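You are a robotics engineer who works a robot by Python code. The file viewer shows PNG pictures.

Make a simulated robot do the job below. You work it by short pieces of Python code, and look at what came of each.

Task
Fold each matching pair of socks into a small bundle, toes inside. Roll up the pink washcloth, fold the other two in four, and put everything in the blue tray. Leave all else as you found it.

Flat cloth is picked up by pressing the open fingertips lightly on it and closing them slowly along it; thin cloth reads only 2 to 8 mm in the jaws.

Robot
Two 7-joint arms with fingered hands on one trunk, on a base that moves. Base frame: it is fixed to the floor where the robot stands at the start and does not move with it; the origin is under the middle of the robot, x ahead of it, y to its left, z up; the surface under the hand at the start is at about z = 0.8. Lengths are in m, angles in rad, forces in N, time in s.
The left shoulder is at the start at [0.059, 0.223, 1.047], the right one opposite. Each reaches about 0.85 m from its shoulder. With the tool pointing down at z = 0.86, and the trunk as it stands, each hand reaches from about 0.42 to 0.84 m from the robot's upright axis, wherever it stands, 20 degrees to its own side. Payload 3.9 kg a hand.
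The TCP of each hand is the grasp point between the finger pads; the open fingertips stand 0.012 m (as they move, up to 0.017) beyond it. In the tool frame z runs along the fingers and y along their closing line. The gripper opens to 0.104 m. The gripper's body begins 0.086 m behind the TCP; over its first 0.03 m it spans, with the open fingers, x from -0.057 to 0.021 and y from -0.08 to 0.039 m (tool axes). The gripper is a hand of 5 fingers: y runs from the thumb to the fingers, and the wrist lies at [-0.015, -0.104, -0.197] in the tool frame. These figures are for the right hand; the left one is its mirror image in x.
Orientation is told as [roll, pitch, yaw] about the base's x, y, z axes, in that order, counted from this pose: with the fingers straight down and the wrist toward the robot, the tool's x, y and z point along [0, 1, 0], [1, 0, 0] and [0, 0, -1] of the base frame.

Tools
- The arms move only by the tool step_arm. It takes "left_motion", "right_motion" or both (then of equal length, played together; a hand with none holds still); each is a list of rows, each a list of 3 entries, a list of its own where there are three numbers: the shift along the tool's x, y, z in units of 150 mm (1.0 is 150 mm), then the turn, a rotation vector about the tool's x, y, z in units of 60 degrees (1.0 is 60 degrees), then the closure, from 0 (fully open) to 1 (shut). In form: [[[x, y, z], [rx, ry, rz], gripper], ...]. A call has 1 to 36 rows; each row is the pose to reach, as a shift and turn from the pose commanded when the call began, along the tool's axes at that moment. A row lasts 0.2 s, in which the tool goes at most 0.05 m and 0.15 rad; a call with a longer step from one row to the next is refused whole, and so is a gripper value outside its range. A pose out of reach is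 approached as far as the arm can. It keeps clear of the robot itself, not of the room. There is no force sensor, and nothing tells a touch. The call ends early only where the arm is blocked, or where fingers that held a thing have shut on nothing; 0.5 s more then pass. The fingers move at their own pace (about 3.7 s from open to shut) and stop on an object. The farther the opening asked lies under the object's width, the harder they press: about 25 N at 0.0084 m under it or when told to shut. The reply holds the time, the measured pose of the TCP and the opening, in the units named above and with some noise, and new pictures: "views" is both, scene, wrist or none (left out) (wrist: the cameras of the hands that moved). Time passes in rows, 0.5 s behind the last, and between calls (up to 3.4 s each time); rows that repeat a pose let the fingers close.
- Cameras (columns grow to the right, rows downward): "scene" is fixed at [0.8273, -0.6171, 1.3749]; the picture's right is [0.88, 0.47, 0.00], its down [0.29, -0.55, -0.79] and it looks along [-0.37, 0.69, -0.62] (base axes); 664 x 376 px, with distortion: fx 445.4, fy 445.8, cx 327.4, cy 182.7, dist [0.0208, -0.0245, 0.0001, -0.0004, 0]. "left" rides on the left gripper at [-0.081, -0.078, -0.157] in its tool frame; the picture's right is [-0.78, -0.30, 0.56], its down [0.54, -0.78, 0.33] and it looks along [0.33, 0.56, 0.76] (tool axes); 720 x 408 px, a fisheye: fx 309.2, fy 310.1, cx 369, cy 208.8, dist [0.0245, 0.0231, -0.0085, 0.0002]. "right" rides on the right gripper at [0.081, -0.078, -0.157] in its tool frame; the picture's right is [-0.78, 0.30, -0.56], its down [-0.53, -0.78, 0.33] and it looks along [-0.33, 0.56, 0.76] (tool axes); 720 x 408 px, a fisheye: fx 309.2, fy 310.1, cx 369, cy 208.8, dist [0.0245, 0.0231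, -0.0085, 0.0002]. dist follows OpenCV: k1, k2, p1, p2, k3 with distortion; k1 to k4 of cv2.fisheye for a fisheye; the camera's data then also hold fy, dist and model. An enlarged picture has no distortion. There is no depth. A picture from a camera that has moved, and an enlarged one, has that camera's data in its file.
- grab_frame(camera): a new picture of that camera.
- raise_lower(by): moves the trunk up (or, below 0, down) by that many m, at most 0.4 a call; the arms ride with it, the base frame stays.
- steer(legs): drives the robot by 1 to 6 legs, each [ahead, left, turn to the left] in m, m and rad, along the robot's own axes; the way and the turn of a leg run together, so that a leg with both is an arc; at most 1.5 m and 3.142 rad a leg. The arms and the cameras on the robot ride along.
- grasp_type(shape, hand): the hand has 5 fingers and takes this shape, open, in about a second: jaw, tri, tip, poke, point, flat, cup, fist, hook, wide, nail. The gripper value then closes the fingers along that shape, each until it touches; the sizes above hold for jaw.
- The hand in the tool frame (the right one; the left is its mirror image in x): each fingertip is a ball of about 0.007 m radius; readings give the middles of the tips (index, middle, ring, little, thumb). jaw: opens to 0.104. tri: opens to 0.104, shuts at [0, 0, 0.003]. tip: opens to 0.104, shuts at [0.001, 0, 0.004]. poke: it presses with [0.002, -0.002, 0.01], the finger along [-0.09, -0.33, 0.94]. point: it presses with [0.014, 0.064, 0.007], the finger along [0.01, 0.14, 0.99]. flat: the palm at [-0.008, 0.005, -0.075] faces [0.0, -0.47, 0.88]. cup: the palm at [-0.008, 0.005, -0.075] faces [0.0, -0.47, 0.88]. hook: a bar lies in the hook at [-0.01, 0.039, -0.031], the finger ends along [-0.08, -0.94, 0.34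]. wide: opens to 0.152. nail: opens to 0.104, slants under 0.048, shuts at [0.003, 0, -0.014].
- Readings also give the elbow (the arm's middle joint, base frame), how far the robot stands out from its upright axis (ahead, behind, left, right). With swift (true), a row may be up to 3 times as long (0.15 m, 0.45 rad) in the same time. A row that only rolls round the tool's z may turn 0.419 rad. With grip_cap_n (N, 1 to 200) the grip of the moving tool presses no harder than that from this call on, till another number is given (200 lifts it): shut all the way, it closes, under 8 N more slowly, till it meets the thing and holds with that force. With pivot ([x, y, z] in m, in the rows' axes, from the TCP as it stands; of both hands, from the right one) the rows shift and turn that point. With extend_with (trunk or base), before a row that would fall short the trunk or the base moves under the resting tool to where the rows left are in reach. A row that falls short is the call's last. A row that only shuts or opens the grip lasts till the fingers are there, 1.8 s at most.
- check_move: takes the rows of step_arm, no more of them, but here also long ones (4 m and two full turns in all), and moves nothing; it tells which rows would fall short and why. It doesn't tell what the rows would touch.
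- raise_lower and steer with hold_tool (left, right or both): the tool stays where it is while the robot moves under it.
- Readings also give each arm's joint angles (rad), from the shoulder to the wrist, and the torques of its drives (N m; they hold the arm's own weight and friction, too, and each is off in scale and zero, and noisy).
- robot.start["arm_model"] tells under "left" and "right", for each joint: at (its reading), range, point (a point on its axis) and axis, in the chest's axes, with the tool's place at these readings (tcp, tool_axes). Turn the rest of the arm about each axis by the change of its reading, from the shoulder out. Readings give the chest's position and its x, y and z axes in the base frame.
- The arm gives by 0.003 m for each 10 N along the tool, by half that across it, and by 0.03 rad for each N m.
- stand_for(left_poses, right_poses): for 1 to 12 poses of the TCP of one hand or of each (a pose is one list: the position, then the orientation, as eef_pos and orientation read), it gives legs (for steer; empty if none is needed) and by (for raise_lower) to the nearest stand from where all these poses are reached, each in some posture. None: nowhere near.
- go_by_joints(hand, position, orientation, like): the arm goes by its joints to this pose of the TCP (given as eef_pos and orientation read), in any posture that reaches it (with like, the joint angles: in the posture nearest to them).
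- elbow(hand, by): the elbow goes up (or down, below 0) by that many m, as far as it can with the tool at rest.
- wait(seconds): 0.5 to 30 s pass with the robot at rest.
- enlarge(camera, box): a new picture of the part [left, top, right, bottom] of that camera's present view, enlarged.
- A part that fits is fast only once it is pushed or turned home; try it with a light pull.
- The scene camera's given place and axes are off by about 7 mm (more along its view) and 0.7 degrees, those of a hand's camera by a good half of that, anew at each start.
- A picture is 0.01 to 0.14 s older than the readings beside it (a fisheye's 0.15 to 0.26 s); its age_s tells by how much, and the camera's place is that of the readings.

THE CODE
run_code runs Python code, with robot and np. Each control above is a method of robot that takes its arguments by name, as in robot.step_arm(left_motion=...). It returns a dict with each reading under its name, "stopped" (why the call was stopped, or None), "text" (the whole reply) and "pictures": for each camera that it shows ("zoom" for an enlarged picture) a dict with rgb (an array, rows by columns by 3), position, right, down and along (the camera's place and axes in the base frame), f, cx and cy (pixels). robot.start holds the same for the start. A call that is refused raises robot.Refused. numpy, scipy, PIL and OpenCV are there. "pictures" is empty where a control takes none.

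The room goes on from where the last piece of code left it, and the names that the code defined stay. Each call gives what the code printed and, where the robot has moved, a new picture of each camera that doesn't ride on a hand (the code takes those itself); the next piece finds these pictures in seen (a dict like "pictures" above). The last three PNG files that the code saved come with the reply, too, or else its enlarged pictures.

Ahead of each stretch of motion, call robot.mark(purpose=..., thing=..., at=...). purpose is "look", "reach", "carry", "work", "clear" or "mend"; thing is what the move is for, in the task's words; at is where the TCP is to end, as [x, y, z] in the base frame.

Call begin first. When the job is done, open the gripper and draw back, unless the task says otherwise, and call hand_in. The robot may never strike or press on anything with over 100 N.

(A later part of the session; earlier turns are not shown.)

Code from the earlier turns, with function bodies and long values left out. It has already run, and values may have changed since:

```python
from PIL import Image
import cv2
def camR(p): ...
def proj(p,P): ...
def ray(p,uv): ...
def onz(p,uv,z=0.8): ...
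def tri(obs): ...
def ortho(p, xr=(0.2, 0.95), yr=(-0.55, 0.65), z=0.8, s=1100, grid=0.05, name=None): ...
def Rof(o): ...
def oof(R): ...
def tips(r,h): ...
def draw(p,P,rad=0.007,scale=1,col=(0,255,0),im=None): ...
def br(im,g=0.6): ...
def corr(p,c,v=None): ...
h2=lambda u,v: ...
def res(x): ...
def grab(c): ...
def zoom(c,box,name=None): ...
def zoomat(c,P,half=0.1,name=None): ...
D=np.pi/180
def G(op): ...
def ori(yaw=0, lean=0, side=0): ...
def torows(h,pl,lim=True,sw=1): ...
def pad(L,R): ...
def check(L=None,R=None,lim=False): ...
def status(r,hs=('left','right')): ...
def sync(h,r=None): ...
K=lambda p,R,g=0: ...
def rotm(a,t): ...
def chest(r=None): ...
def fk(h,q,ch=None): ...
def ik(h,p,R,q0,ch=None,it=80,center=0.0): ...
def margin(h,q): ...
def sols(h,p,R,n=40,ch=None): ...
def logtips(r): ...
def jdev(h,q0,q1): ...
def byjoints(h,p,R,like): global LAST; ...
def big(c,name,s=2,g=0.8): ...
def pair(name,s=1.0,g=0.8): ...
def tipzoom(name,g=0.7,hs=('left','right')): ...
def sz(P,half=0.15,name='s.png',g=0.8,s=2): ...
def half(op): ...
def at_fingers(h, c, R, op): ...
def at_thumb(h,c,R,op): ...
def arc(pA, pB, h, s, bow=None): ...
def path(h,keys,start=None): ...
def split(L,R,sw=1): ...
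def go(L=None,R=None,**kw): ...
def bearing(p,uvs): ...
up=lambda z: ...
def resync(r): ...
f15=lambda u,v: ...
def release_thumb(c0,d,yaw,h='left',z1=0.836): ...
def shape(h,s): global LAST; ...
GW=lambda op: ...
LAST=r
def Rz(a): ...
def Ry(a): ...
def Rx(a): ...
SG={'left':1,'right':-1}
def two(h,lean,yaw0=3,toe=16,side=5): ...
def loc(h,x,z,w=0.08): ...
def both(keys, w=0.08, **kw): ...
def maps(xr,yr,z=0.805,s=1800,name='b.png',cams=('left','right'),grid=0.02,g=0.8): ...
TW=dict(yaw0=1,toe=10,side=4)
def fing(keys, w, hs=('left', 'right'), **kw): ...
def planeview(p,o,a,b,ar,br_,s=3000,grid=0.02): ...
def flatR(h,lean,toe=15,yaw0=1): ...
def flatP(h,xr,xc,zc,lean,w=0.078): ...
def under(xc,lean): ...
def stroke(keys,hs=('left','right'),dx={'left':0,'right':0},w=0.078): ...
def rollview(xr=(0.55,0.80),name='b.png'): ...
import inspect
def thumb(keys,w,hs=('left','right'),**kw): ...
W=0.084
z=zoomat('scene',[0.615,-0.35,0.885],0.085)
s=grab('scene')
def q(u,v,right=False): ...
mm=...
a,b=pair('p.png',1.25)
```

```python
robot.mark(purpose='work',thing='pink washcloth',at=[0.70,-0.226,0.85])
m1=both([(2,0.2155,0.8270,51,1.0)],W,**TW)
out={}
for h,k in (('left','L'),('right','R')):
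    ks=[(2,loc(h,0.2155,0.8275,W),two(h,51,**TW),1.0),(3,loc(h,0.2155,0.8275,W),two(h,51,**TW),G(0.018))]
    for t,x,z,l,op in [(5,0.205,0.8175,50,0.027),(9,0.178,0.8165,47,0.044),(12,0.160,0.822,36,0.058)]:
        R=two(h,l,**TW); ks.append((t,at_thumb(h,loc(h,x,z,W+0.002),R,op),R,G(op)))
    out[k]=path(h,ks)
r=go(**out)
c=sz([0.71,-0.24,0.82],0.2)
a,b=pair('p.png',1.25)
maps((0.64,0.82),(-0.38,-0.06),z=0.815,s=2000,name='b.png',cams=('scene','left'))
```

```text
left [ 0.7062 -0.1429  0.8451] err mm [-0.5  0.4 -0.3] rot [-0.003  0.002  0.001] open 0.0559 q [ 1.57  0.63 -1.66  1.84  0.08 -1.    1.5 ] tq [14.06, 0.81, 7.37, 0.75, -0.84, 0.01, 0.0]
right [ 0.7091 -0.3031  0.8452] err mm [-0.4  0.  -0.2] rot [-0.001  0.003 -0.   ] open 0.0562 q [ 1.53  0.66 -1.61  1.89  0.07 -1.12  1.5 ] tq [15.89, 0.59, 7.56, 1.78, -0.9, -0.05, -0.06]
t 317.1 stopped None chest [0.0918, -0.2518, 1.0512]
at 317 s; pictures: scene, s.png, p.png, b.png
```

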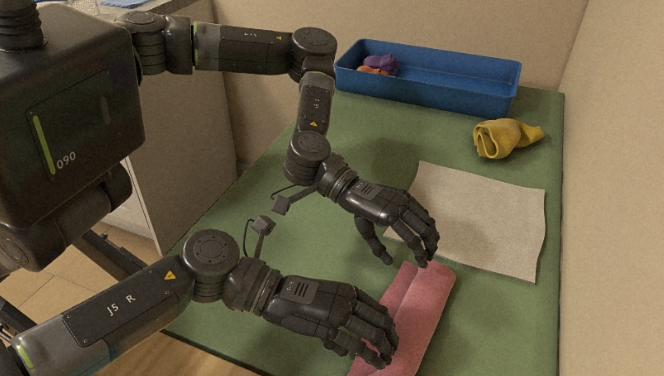

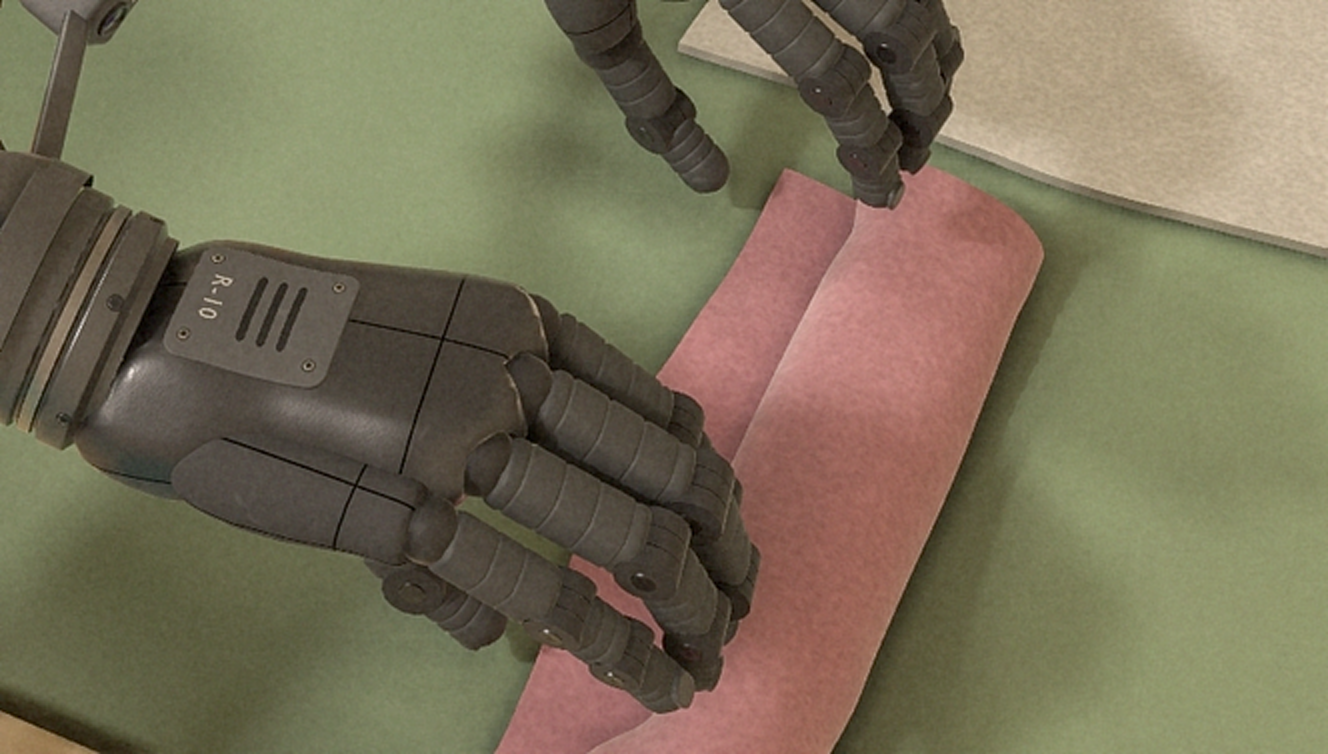

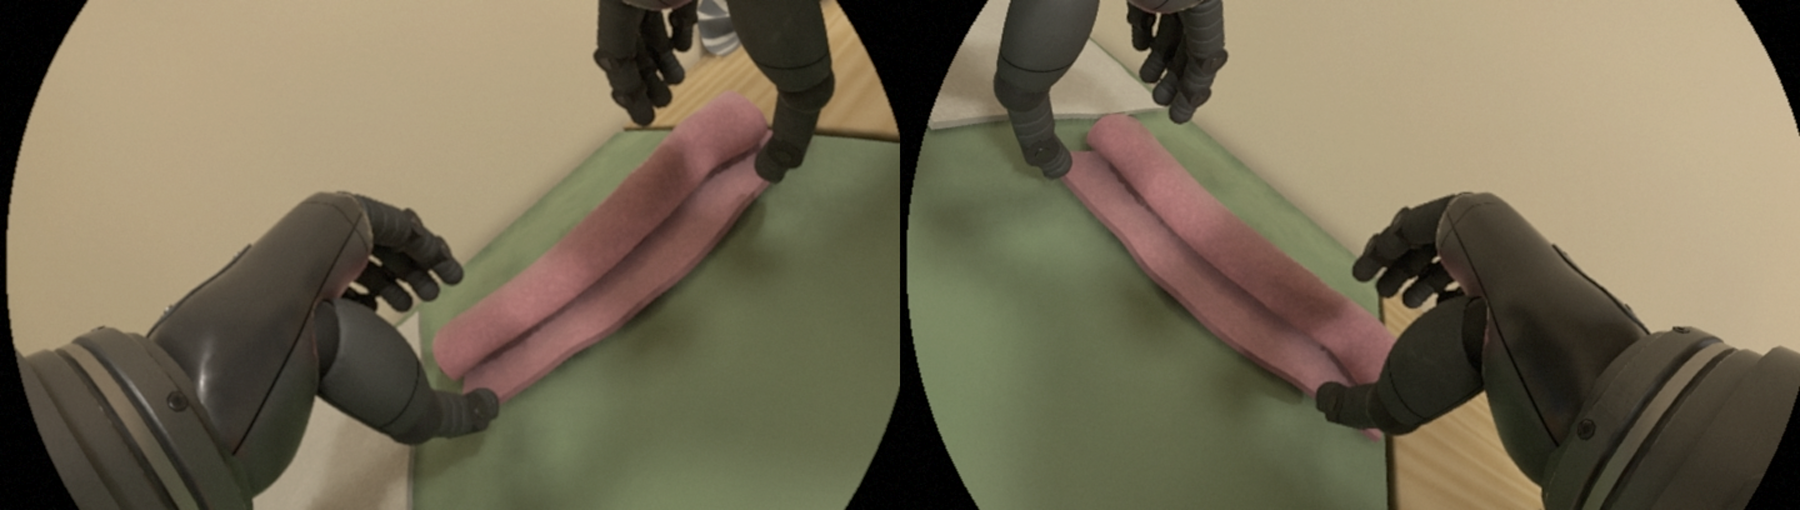

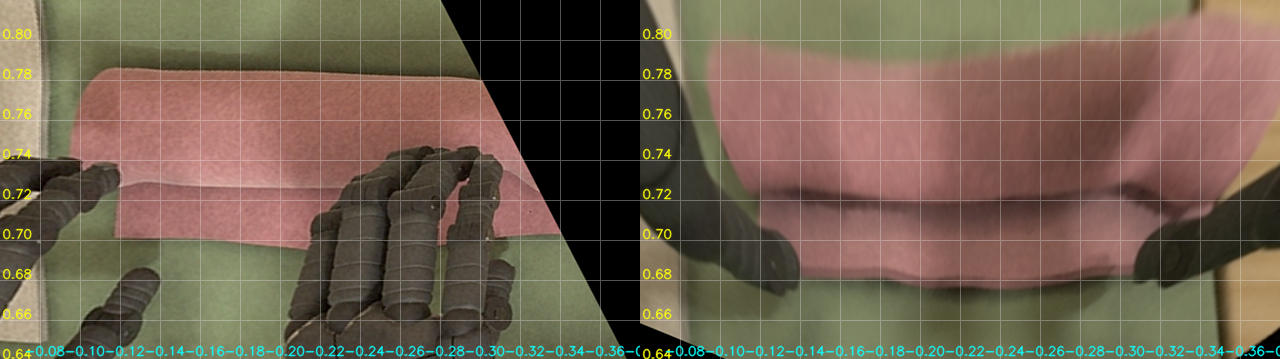

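```python
am=robot.start['arm_model']
print(am['left'])
z=zoom('scene',[0,230,200,343]); Image.fromarray(cv2.resize(br(z['rgb'],0.55),None,fx=2,fy=2,interpolation=cv2.INTER_CUBIC)).save('s.png')
st=robot.start['pictures']
print(st.keys())
Image.fromarray(np.hstack([br(st[c]['rgb'],0.7) for c in ('left','right') if c in st])).save('p.png')
```

```text
{'at': [1.46189, 0.60022, -0.97424, 1.82719, 0.86027, -1.70152, 0.94614], 'range': [[-1.15192, 2.96706], [-0.40143, 2.56563], [-2.56563, 2.56563], [0.03491, 2.51327], [-2.86234, 2.86234], [-2.00713, 2.00713], [-3.00197, 3.00197]], 'point': [[0.0383, 0.1541, 0.0003], [0.0383, 0.2236, 0.0003], [0.119, 0.2791, -0.0084], [0.3176, 0.395, -0.0186], [0.3651, 0.3247, 0.0321], [0.4267, 0.1595, 0.1379], [0.4669, 0.1594, 0.1004]], 'axis': [[-0.0001, -1.0, 0.0006], [0.1072, 0.0005, 0.9942], [-0.8205, -0.5647, 0.0888], [0.2268, -0.4642, -0.8562], [-0.2995, 0.8033, -0.5148], [-0.5546, -0.5856, -0.5911], [-0.7307, 0.0028, 0.6827]], 'slides': [False, False, False, False, False, False, False], 'tcp': [0.5636, 0.1439, -0.0383], 'tool_axes': [[0.0014, 1.0, -0.0026], [0.985, -0.0009, 0.1726], [0.1726, -0.0028, -0.985]]}
dict_keys(['scene', 'right', 'left'])
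at 317 s; pictures: s.png, p.png
```

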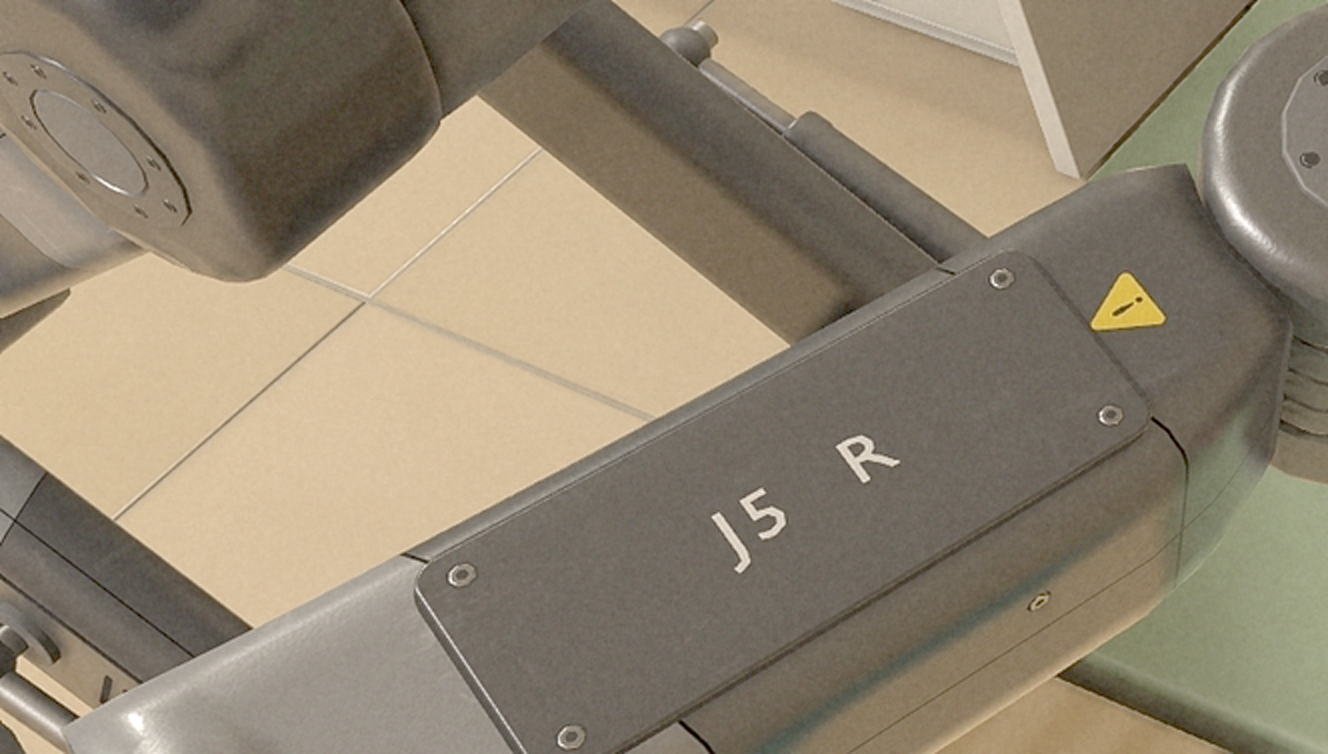

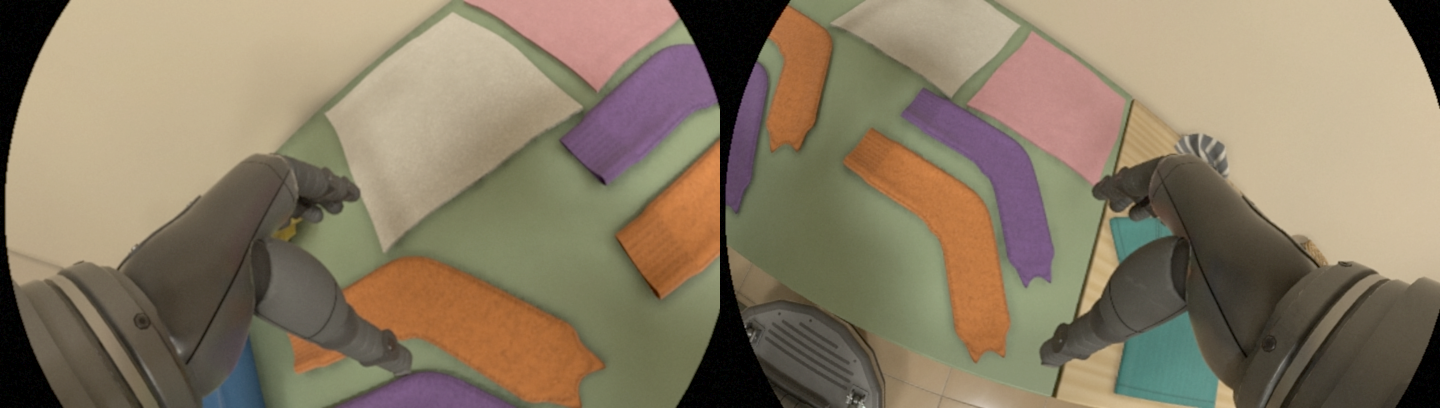

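```python
p=st['right']
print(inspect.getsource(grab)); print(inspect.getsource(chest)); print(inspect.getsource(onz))
Image.fromarray(cv2.resize(br(p['rgb'][250:408,0:360],0.6),None,fx=4,fy=4,interpolation=cv2.INTER_CUBIC)).save('p.png')
print({k:(v if k!='rgb' else v.shape) for k,v in p.items()})
print(robot.start['text'][:2500])
```

```text
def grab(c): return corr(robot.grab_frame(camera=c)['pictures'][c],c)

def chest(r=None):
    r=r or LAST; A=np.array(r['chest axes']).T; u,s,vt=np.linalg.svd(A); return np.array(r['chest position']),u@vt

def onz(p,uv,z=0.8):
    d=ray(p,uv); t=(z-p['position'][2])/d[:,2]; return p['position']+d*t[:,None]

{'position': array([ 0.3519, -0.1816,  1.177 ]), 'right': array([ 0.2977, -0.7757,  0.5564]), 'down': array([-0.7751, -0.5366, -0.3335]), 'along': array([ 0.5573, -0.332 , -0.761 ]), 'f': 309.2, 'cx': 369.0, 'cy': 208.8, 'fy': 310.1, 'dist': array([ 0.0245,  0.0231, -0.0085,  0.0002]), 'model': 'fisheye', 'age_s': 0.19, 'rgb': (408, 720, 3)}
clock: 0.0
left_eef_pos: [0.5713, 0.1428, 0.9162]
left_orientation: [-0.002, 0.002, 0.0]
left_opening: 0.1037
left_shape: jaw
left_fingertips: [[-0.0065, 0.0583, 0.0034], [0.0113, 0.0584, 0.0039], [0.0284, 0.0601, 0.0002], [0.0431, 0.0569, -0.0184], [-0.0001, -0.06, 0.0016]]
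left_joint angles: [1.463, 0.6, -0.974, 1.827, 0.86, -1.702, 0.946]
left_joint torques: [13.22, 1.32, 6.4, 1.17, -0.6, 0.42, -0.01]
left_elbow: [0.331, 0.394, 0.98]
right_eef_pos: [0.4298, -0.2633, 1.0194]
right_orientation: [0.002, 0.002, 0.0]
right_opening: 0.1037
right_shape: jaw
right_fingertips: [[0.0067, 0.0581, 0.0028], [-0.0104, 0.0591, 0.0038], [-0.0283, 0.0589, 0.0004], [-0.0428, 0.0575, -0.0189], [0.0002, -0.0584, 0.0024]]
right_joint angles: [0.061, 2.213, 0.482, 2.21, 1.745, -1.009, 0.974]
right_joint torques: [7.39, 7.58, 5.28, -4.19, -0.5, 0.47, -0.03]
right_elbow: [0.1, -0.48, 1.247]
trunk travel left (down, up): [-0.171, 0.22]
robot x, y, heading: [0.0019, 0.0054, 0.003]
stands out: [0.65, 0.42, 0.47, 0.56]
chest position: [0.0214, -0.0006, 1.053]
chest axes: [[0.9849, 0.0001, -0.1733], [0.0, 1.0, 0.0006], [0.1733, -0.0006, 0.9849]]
at 317 s; pictures: p.png
```

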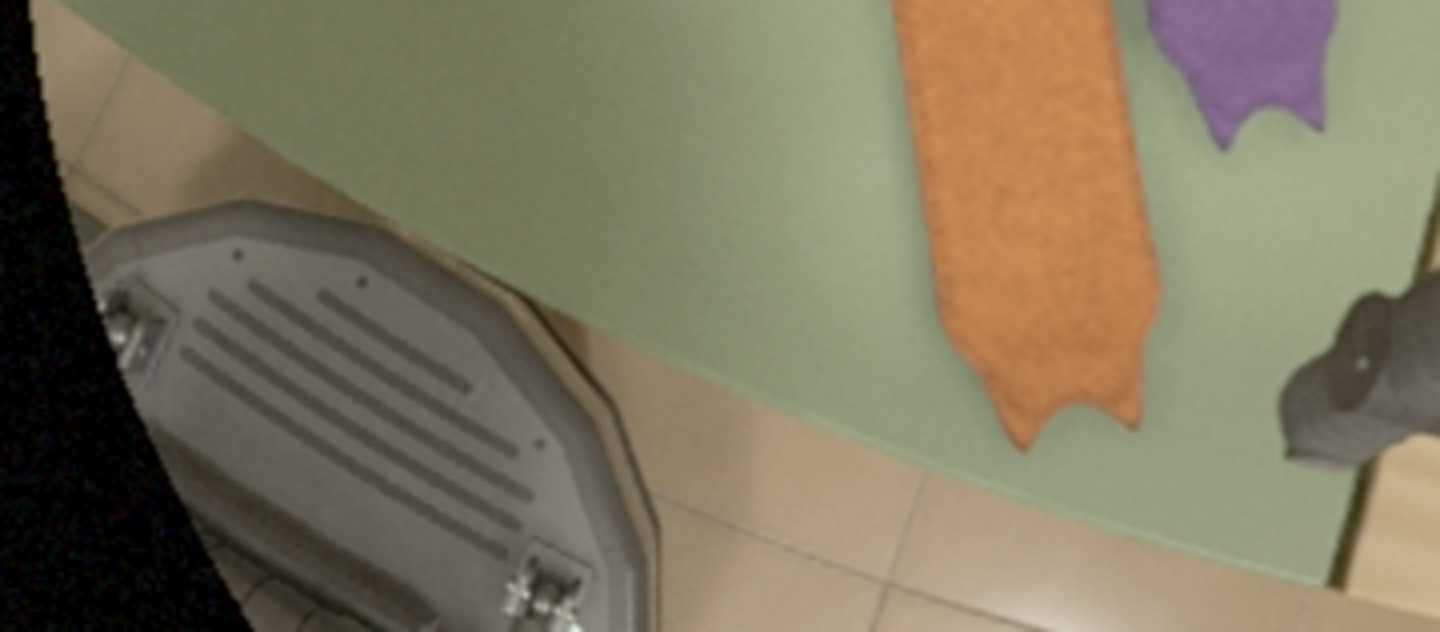

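```python
pp=corr(dict(p),'right')
uv=np.array([(90,250),(245,202),(380,225),(500,300),(600,415),(645,535),(645,630)])/4+[0,250]
for zz in (0.15,0.2,0.25): print(zz,np.round(onz(pp,uv,zz)[:,:2],2).tolist())
uv=np.array([(60,0),(380,222),(700,372),(1000,490),(1330,585)])/4+[0,250]
print('floor seen up to',np.round(onz(pp,uv,0.0)[:,:2],2).tolist())
def chest_at(bx,by,hd,dz=0):
    return np.array([bx,by,0])+Rz(hd)@np.array([0.026,0,1.0515+dz]), Rz(hd)@Ry(10.1)
print(chest_at(0.0655,-0.25,0.067/D),chest())
qL=np.array(LAST['left_joint angles']); qR=np.array(LAST['right_joint angles'])
def pairpose(c,yaw,lean,w=0.078,toe=10,side=4):
    out={}
    for h in ('left','right'):
        out[h]=(np.array(c)+Rz(yaw)@np.array([0,SG[h]*w,0]),two(h,lean,yaw0=yaw,toe=toe,side=side))
    return out
for bx,by,hd in [(0.06,0.25,5),(0.06,0.30,20),(0.08,0.25,30),(0.08,0.2,40),(0.1,0.15,45)]:
    ch=chest_at(bx,by,hd)
    for lean in (10,35):
        q={'left':qL,'right':qR}; txt=''
        for h in q:
            qq=q[h]
            for s_ in np.linspace(0,1,8):
                c0=np.array([bx,by,0])+Rz(hd)@np.array([0.6,0,0.95]); c=c0+(np.array([0.60,0.585,0.835])-c0)*s_
                P,R=pairpose(c,hd+(94.6-hd)*s_,lean)[h]
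                qq,e,J=ik(h,P,R,qq,ch,center=0.05)
            txt+=f'\n   {h} e={e:.3f} q={qq.round(2)} elbow={J[3].round(2)} wrist={J[5].round(2)}'
        print(bx,by,hd,lean,txt)
```

```text
0.15 [[0.1, 0.26], [0.21, 0.17], [0.25, 0.07], [0.25, -0.04], [0.22, -0.14], [0.15, -0.21], [0.09, -0.24]]
0.2 [[0.12, 0.24], [0.21, 0.15], [0.26, 0.06], [0.26, -0.05], [0.22, -0.15], [0.16, -0.21], [0.1, -0.24]]
0.25 [[0.13, 0.22], [0.22, 0.13], [0.26, 0.04], [0.26, -0.05], [0.23, -0.15], [0.17, -0.21], [0.11, -0.23]]
floor seen up to [[0.22, 0.47], [0.24, 0.11], [0.27, -0.2], [0.3, -0.49], [0.33, -0.84]]
(array([ 0.09144166, -0.2482593 ,  1.0515    ]), array([[ 0.98229429, -0.06694988,  0.17497326],
       [ 0.06591237,  0.99775634,  0.01174078],
       [-0.17536673,  0.        ,  0.98450318]])) (array([ 0.0918, -0.2518,  1.0512]), array([[ 9.82103172e-01, -6.55688592e-02,  1.76561844e-01],
       [ 6.45341122e-02,  9.97848047e-01,  1.16027435e-02],
       [-1.76942670e-01, -8.29375077e-07,  9.84221160e-01]]))
0.06 0.25 5 10 
   left e=0.000 q=[ 2.05  0.67 -2.07  1.96  1.24 -1.9   2.61] elbow=[0.34 0.69 1.12] wrist=[0.49 0.45 1.01]
   right e=0.146 q=[ 1.62 -0.38 -1.02  0.05  1.74 -1.22 -1.3 ] elbow=[0.43 0.2  1.02] wrist=[0.7  0.33 0.98]
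0.06 0.25 5 35 
   left e=0.000 q=[ 2.11  0.29 -2.4   1.85  1.34 -1.99  2.76] elbow=[0.4  0.59 1.14] wrist=[0.49 0.38 0.94]
   right e=0.078 q=[ 1.63 -0.25 -1.83  0.35 -0.07  1.    1.49] elbow=[0.44 0.16 1.  ] wrist=[0.69 0.34 0.95]
0.06 0.3 20 10 
   left e=0.000 q=[ 2.05  0.16 -2.05  1.67  1.36 -1.8   2.57] elbow=[0.33 0.67 1.13] wrist=[0.49 0.45 1.01]
   right e=0.013 q=[ 1.66 -0.2  -0.93  0.08  1.71 -1.32 -1.33] elbow=[0.47 0.3  1.03] wrist=[0.72 0.46 1.01]
0.06 0.3 20 35 
   left e=0.000 q=[ 2.04 -0.14 -2.27  1.52  1.36 -1.98  2.6 ] elbow=[0.36 0.58 1.13] wrist=[0.49 0.38 0.94]
   right e=0.000 q=[ 1.42 -0.02 -0.65  0.4   1.82 -1.23 -1.49] elbow=[0.49 0.24 0.96] wrist=[0.74 0.4  0.94]
0.08 0.25 30 10 
   left e=0.000 q=[ 1.99  0.11 -1.98  1.61  1.23 -1.78  2.42] elbow=[0.29 0.65 1.12] wrist=[0.49 0.45 1.01]
   right e=0.000 q=[ 1.54  0.09 -0.96  0.55  1.65 -1.24 -1.01] elbow=[0.53 0.24 0.99] wrist=[0.73 0.46 1.01]
0.08 0.25 30 35 
   left e=0.000 q=[ 1.98 -0.16 -2.2   1.5   1.17 -1.98  2.48] elbow=[0.33 0.58 1.11] wrist=[0.49 0.38 0.94]
   right e=0.000 q=[ 1.27  0.22 -0.7   0.82  1.82 -1.07 -1.25] elbow=[0.53 0.19 0.91] wrist=[0.74 0.4  0.94]
0.08 0.2 40 10 
   left e=0.000 q=[ 1.89  0.01 -1.86  1.42  1.06 -1.75  2.18] elbow=[0.24 0.61 1.09] wrist=[0.49 0.45 1.01]
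   right e=0.000 q=[ 1.51  0.25 -0.94  0.66  1.63 -1.2  -0.91] elbow=[0.56 0.22 0.98] wrist=[0.73 0.46 1.01]
0.08 0.2 40 35 
   left e=0.000 q=[ 0.86 -0.35 -0.78  1.34 -1.05 -1.85  1.11] elbow=[0.22 0.45 0.82] wrist=[0.49 0.38 0.94]
   right e=0.000 q=[ 1.23  0.37 -0.68  0.91  1.82 -0.99 -1.18] elbow=[0.55 0.17 0.91] wrist=[0.74 0.4  0.94]
0.1 0.15 45 10 
   left e=0.000 q=[ 1.83  0.04 -1.8   1.39  0.95 -1.71  2.05] elbow=[0.22 0.58 1.07] wrist=[0.49 0.45 1.01]
   right e=0.000 q=[ 1.51  0.27 -0.95  0.66  1.6  -1.15 -0.84] elbow=[0.57 0.21 0.98] wrist=[0.73 0.47 1.01]
0.1 0.15 45 35 
   left e=0.000 q=[ 0.95 -0.25 -0.89  1.35 -0.84 -1.86  1.16] elbow=[0.22 0.45 0.83] wrist=[0.49 0.38 0.94]
   right e=0.000 q=[ 1.23  0.4  -0.73  0.94  1.82 -0.89 -1.12] elbow=[0.58 0.15 0.91] wrist=[0.74 0.4  0.94]
at 317 s; pictures: none, as the robot has not moved
```

```python
O=np.array([0.521,-0.229,0.0]); W=0.081
def tf(keys,w,hs=('left','right'),**kw):
    # keys: (row, thumb x, thumb z, fingers x, fingers z) in base x
    out={}
    for h in hs:
        ks=[]
        for t,tx,tz,fx,fz in keys:
            d=np.hypot(fx-tx,fz-tz)/np.cos(kw.get('toe',10)*D); op=d-0.0144; l=np.arctan2(fz-tz,fx-tx)/D+0.6
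            R=two(h,l,**kw); c=loc(h,(tx+fx)/2-0.521,(tz+fz)/2,w)
            ks.append((t,c-R@np.array([0,0,0.0035]),R,G(op)))
        out['L' if h=='left' else 'R']=path(h,ks)
    return out
robot.mark(purpose='work',thing='pink washcloth',at=[0.745,-0.229,0.816])
r=go(**tf([(5,0.698,0.836,0.793,0.850),(8,0.702,0.820,0.799,0.821),(10,0.702,0.8122,0.798,0.8115)],W,**TW))
for h in ('left','right'): print(h,np.round(tips(LAST,h),4))
a,b=pair('p.png',1.25)
maps((0.66,0.82),(-0.38,-0.06),z=0.805,s=2300,name='b.png',cams=('left','right'))
```

```text
left [ 0.7477 -0.1431  0.8152] err mm [-0.9  0.7 -0.1] rot [-0.001 -0.001 -0.002] open 0.0828 q [ 1.75  0.39 -1.69  1.23  1.22 -0.91  0.8 ] tq [16.3, 1.32, 6.2, -0.27, -0.36, 0.65, 0.03]
right [ 0.7511 -0.3065  0.8152] err mm [-0.3 -0.3 -0.1] rot [-0.004 -0.003  0.003] open 0.0839 q [ 1.69  0.47 -1.58  1.33  1.09 -1.01  0.89] tq [18.96, -0.33, 7.07, 0.41, -0.39, 0.49, -0.06]
t 319.7 stopped None chest [0.0924, -0.2519, 1.0516]
left [[ 0.7949 -0.1577  0.8128]
 [ 0.7975 -0.1401  0.8113]
 [ 0.8007 -0.1237  0.8142]
 [ 0.8024 -0.107   0.8272]
 [ 0.6991 -0.1358  0.8114]]
right [[ 0.7989 -0.2911  0.8117]
 [ 0.8019 -0.3077  0.8108]
 [ 0.8049 -0.3241  0.8132]
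 [ 0.8081 -0.3412  0.8273]
 [ 0.7019 -0.3155  0.8122]]
at 320 s; pictures: scene, p.png, b.png
```

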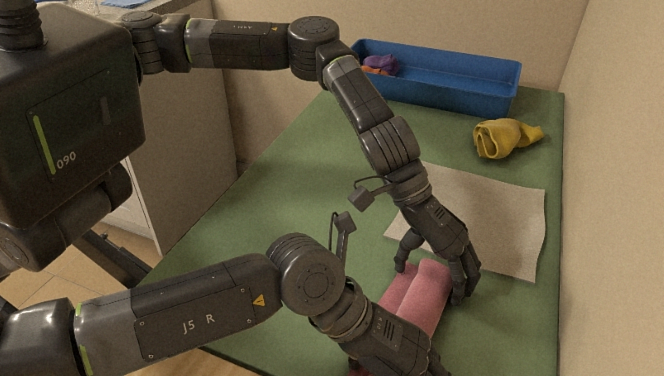

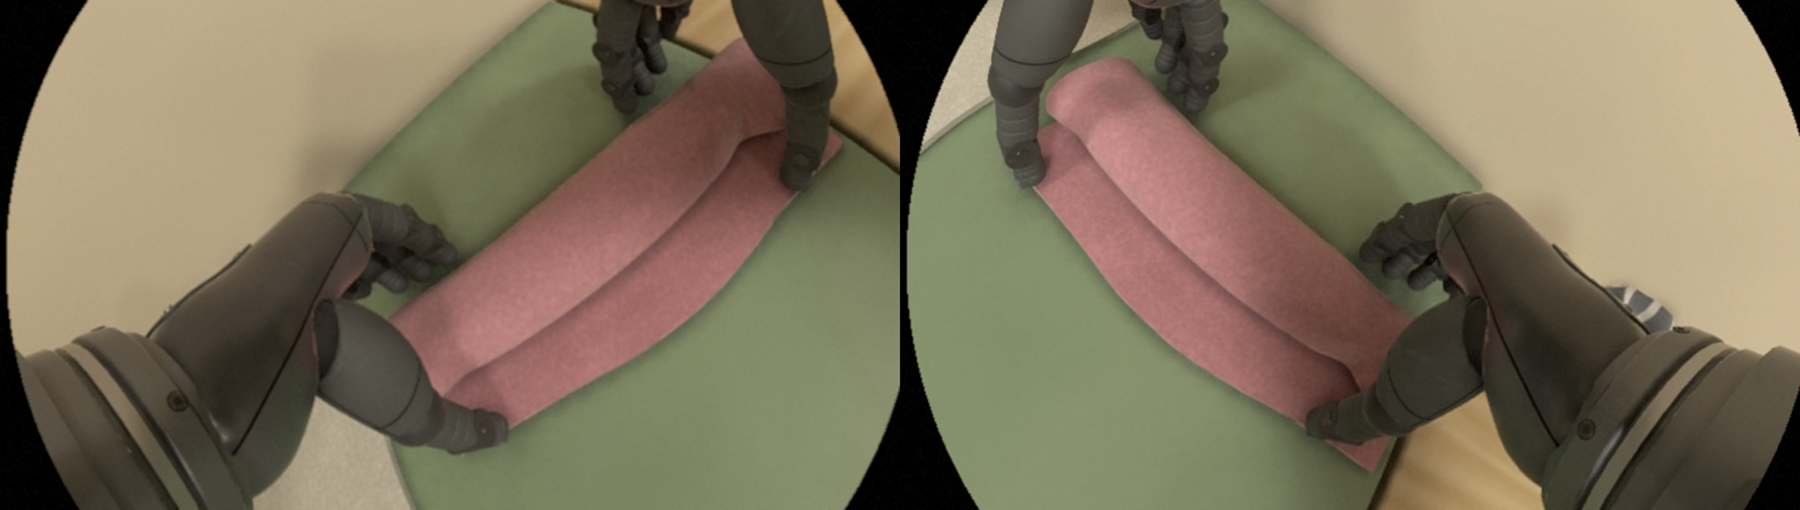

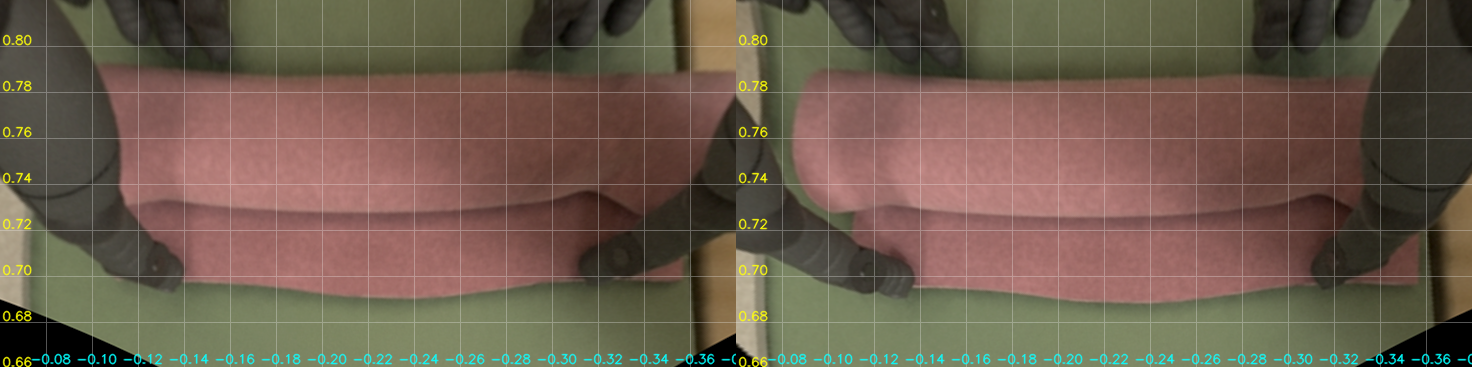

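```python
r=go(**tf([(4,0.702,0.8116,0.781,0.8120),(7,0.702,0.8116,0.768,0.823),(10,0.702,0.8116,0.753,0.831),(13,0.702,0.8118,0.739,0.835)],W,**TW))
for h in ('left','right'): print(h,np.round(tips(LAST,h),4))
a,b=pair('p.png',1.25)
c=sz([0.72,-0.22,0.82],0.17)
tipzoom('t.png')
```

```text
left [ 0.7169 -0.1437  0.8267] err mm [-0.3  0.6  0.3] rot [-0.002  0.002 -0.003] open 0.0257 q [ 1.6   0.6  -1.71  1.77  0.15 -0.95  1.51] tq [13.74, 0.84, 7.42, 0.64, -0.75, 0.13, 0.04]
right [ 0.7196 -0.3077  0.8264] err mm [-0.4 -0.9  0. ] rot [-0.003 -0.002 -0.001] open 0.0264 q [ 1.53  0.65 -1.62  1.83  0.12 -1.06  1.48] tq [15.62, 0.38, 7.36, 1.2, -0.84, 0.11, -0.08]
t 322.7 stopped None chest [0.092, -0.2519, 1.0507]
left [[ 0.7329 -0.1527  0.833 ]
 [ 0.7386 -0.1371  0.8362]
 [ 0.7371 -0.1189  0.8377]
 [ 0.7344 -0.1039  0.8488]
 [ 0.7069 -0.1421  0.8189]]
right [[ 0.7343 -0.2986  0.8327]
 [ 0.7394 -0.3141  0.8354]
 [ 0.737  -0.3323  0.8364]
 [ 0.7358 -0.3474  0.8475]
 [ 0.7063 -0.3106  0.8158]]
at 323 s; pictures: scene, p.png, s.png, t.png
```

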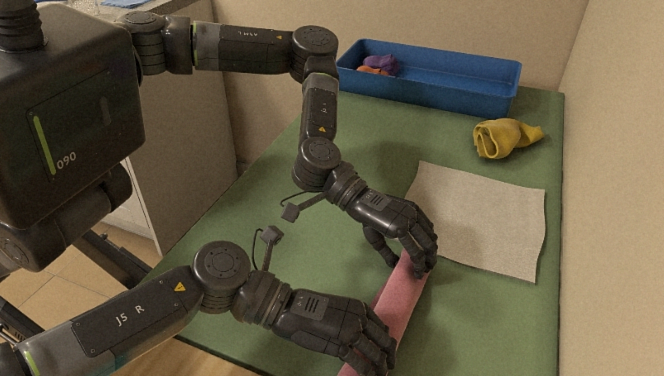

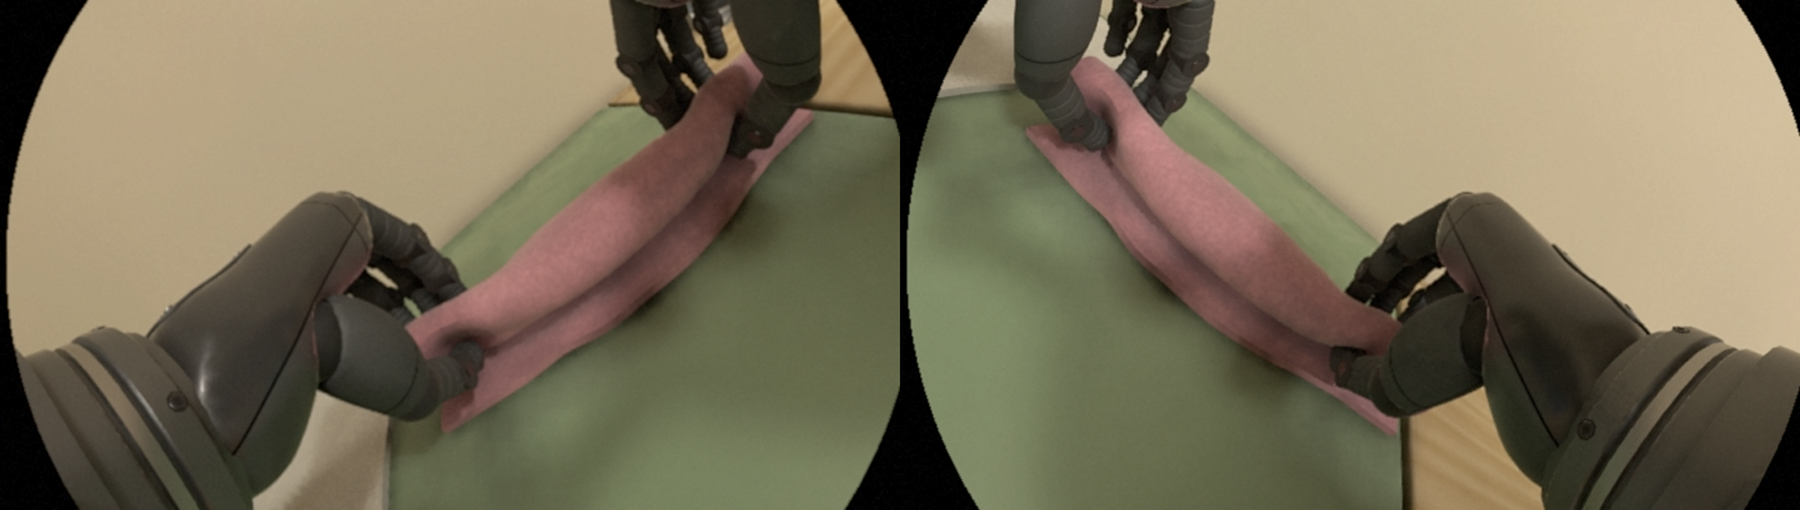

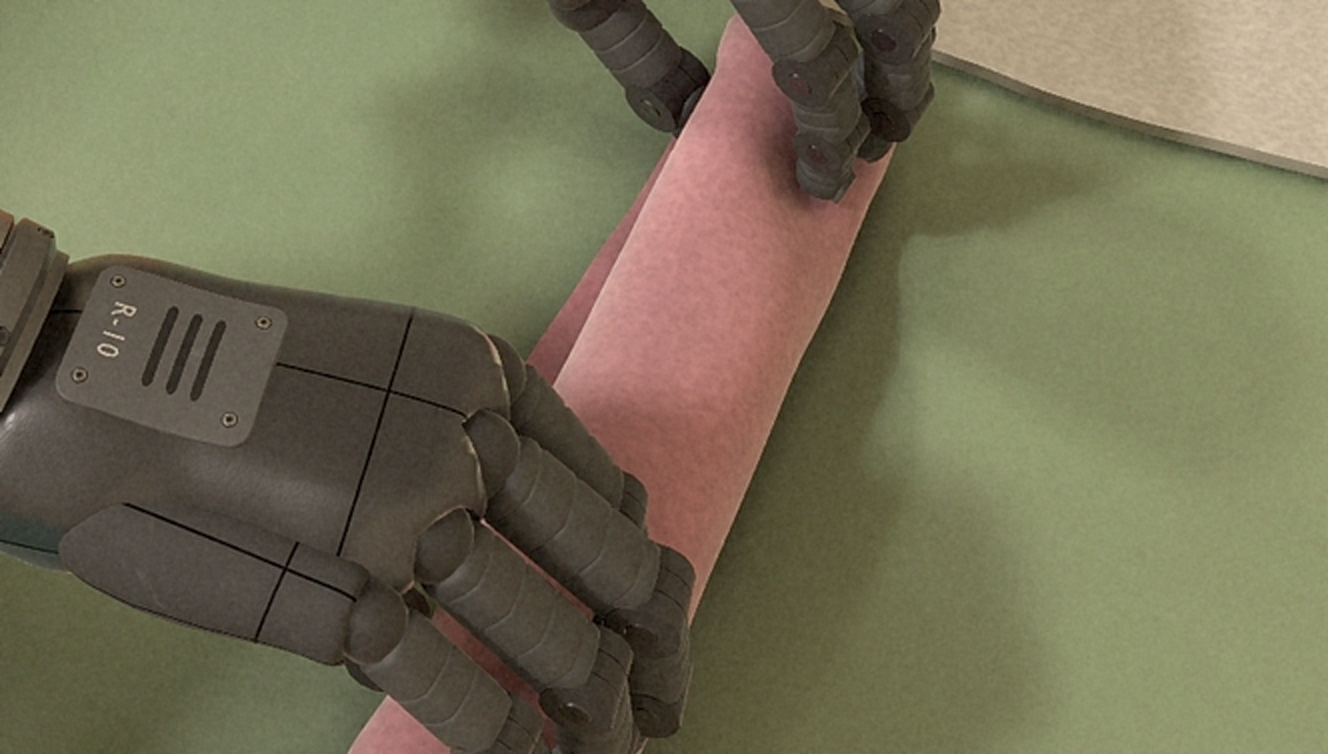

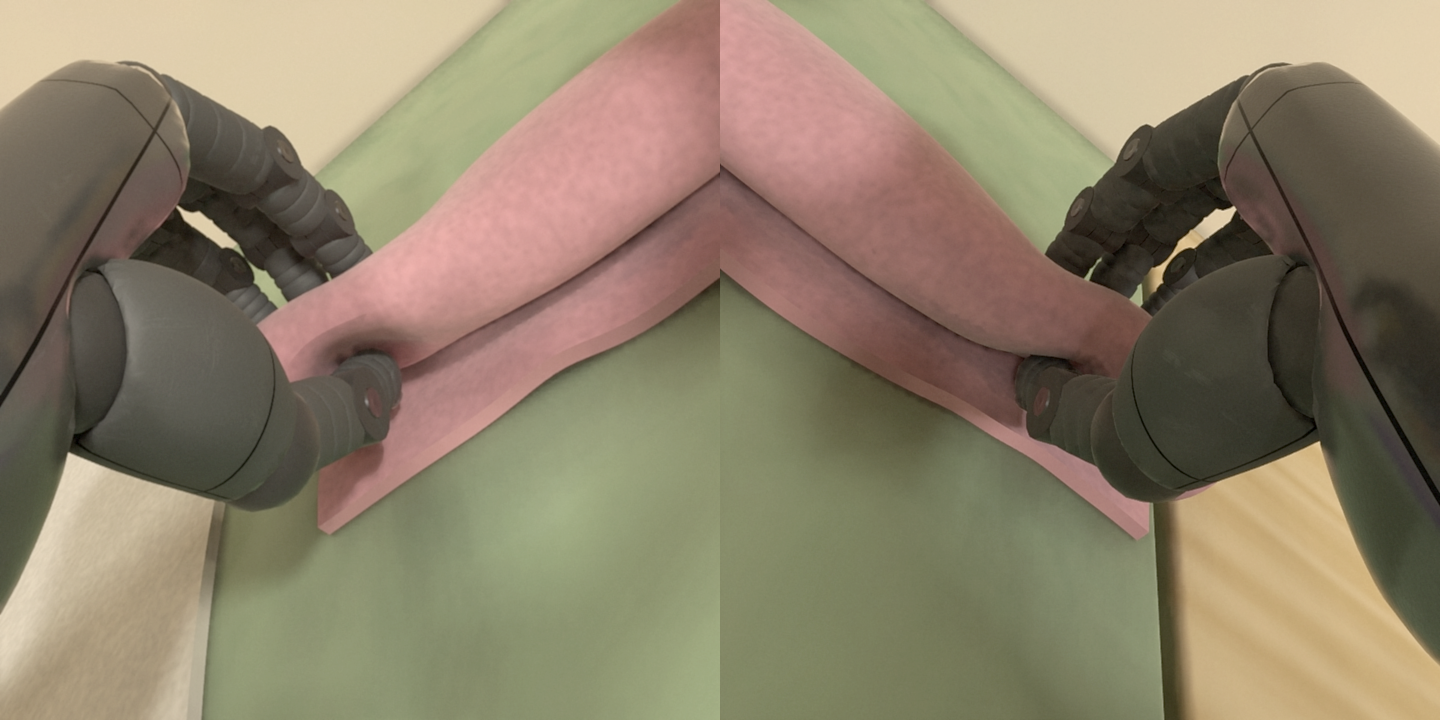

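```python
r=go(**tf([(3,0.686,0.8150,0.729,0.8355),(6,0.670,0.8150,0.718,0.8345),(8,0.661,0.8155,0.710,0.8335),(11,0.650,0.835,0.712,0.860)],W,**TW))
for h in ('left','right'): print(h,np.round(tips(LAST,h),4))
a,b=pair('p.png',1.25)
c=sz([0.70,-0.22,0.82],0.17)
maps((0.64,0.82),(-0.38,-0.06),z=0.815,s=2000,name='b.png',cams=('scene','left'))
```

```text
left [ 0.6774 -0.1447  0.8504] err mm [-0.9  0.3 -0.3] rot [-0.004  0.002  0.001] open 0.0517 q [ 1.73  0.63 -1.71  1.87  0.49 -1.02  1.4 ] tq [13.99, 1.05, 7.28, -0.03, -0.77, 0.17, 0.0]
right [ 0.6806 -0.308   0.8506] err mm [-0.5 -0.5 -0.1] rot [-0.003  0.003 -0.001] open 0.0517 q [ 1.64  0.68 -1.6   1.93  0.45 -1.16  1.38] tq [15.66, 0.66, 7.57, 0.88, -0.85, 0.18, -0.06]
t 325.6 stopped None chest [0.0911, -0.2519, 1.0523]
left [[ 0.7083 -0.1567  0.8594]
 [ 0.7121 -0.1392  0.8588]
 [ 0.7132 -0.1224  0.8633]
 [ 0.7133 -0.1067  0.8748]
 [ 0.6479 -0.1393  0.835 ]]
right [[ 0.7108 -0.2957  0.8594]
 [ 0.7152 -0.3119  0.8595]
 [ 0.7168 -0.3281  0.8632]
 [ 0.7175 -0.344   0.8763]
 [ 0.6515 -0.3139  0.8349]]
at 326 s; pictures: scene, p.png, s.png, b.png
```

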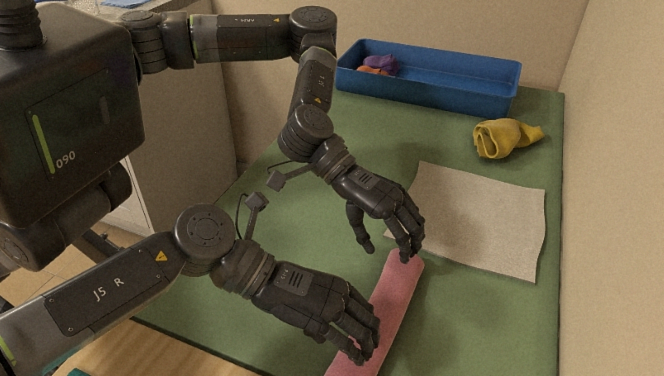

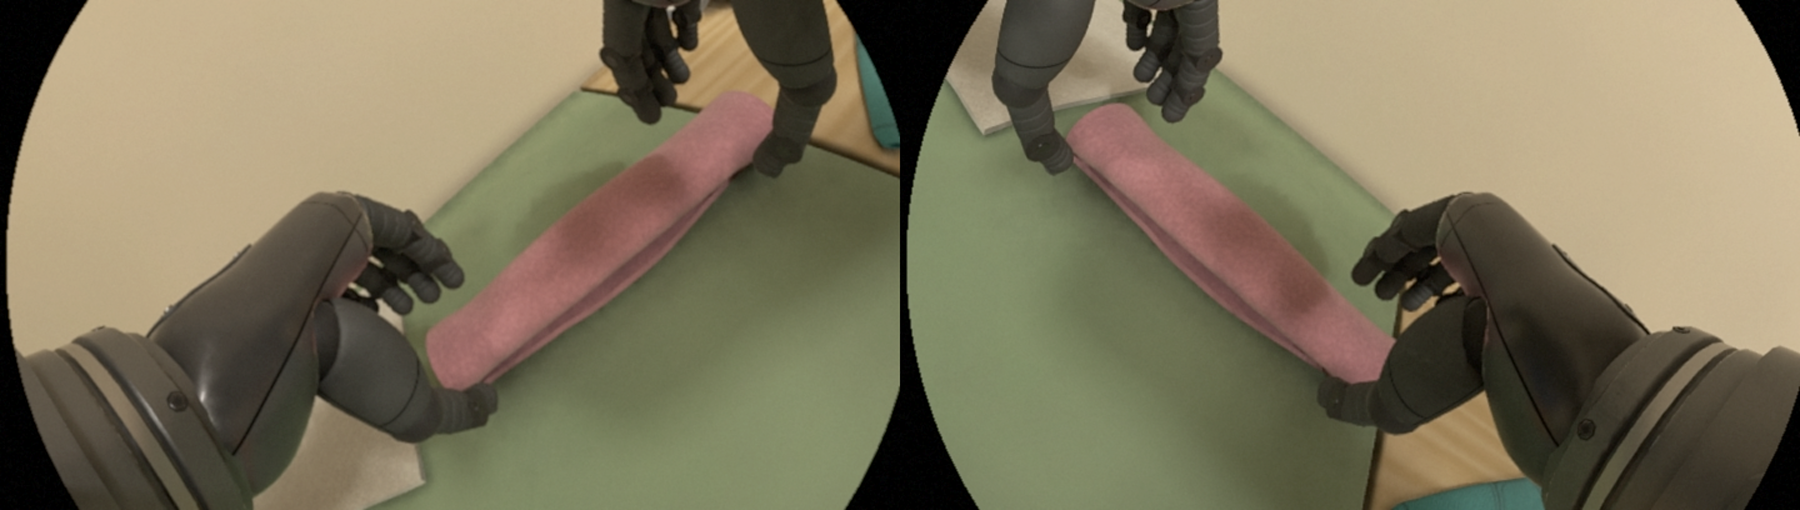

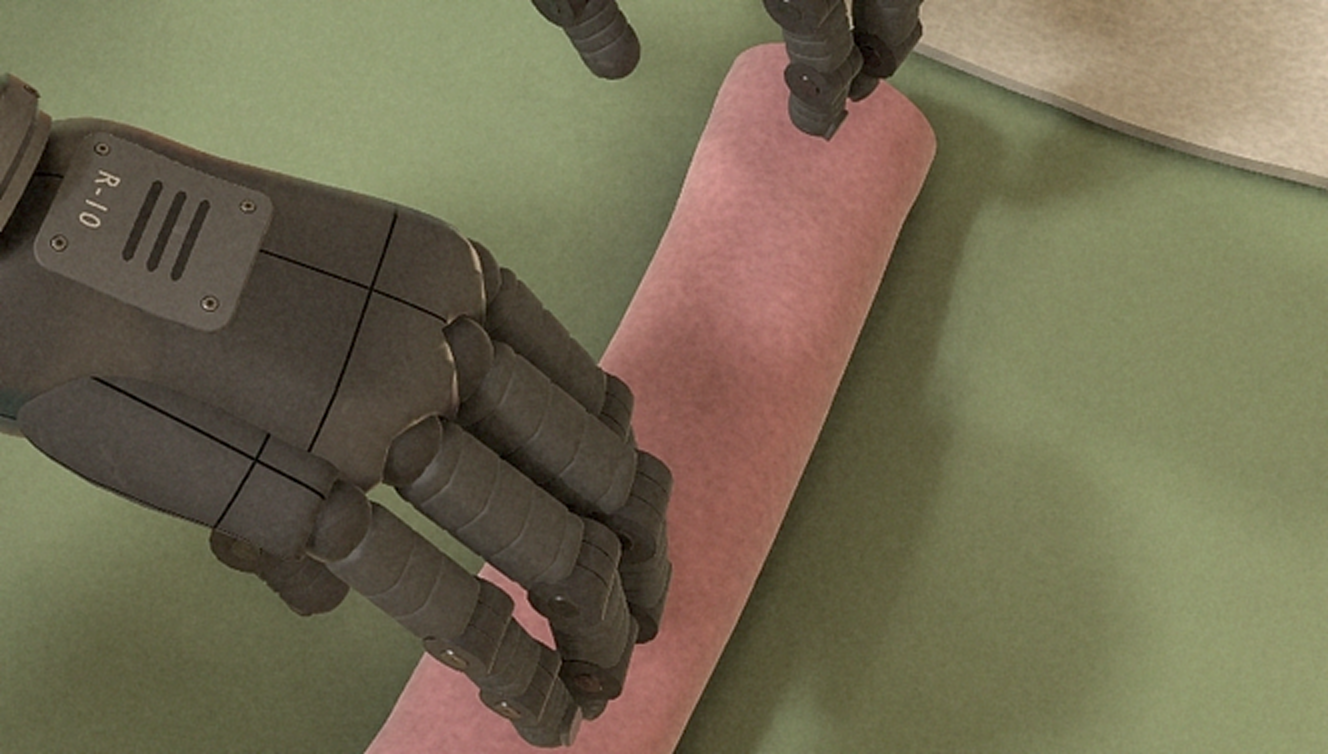

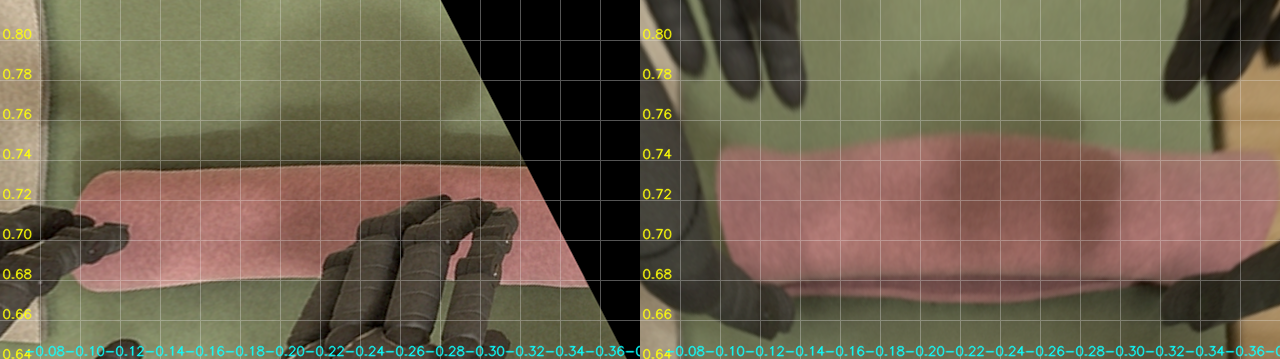

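```python
robot.mark(purpose='reach',thing='pink washcloth',at=[0.708,-0.232,0.87])
Rr=ori(38,25,0); Pr=np.array([0.70,-0.475,0.865])
print('cam at',Pr+Rr@np.array([0.081,-0.078,-0.157]))
L=path('left',[(4,[0.683,-0.150,0.872],two('left',12,**TW),G(0.062)),(11,[0.706,-0.232,0.868],ori(1,1,0),G(0.074))])
R=path('right',[(3,[0.681,-0.335,0.872],ori(16,22,0),G(0.056)),(11,Pr,Rr,G(0.07))])
t=check(L=L,R=R)
r=go(L=L,R=R)
b=big('right','p.png')
z=zoomat('right',[0.708,-0.352,0.818],0.05); Image.fromarray(br(z['rgb'],0.7)).save('t.png')
```

```text
cam at [ 0.54214    -0.49554327  0.9743261 ]
every row is in reach
left fingertips at the last pose, as now bent (base frame): [[0.738, -0.237, 0.865], [0.739, -0.22, 0.865], [0.739, -0.203, 0.869], [0.74, -0.188, 0.881], [0.67, -0.232, 0.864]]
right fingertips at the last pose, as now bent (base frame): [[0.721, -0.45, 0.876], [0.732, -0.464, 0.876], [0.74, -0.477, 0.88], [0.748, -0.492, 0.891], [0.677, -0.494, 0.848]]
left [ 0.7059 -0.2322  0.8683] err mm [-0.1 -0.2  0.3] rot [ 0.005 -0.003 -0.001] open 0.0738 q [ 1.86  0.19 -1.68  1.34  1.08 -1.23  1.22] tq [16.07, 1.28, 6.83, -0.92, -0.69, 0.23, 0.08]
right [ 0.6996 -0.476   0.8648] err mm [-0.4 -1.  -0.2] rot [ 0.003  0.004 -0.   ] open 0.0696 q [ 1.9   1.14 -1.91  1.71  1.75 -0.29 -0.16] tq [12.88, -1.16, 8.07, 0.12, -0.01, 1.04, 0.02]
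t 328.8 stopped None chest [0.0914, -0.2537, 1.0524]
at 329 s; pictures: scene, p.png, t.png
```

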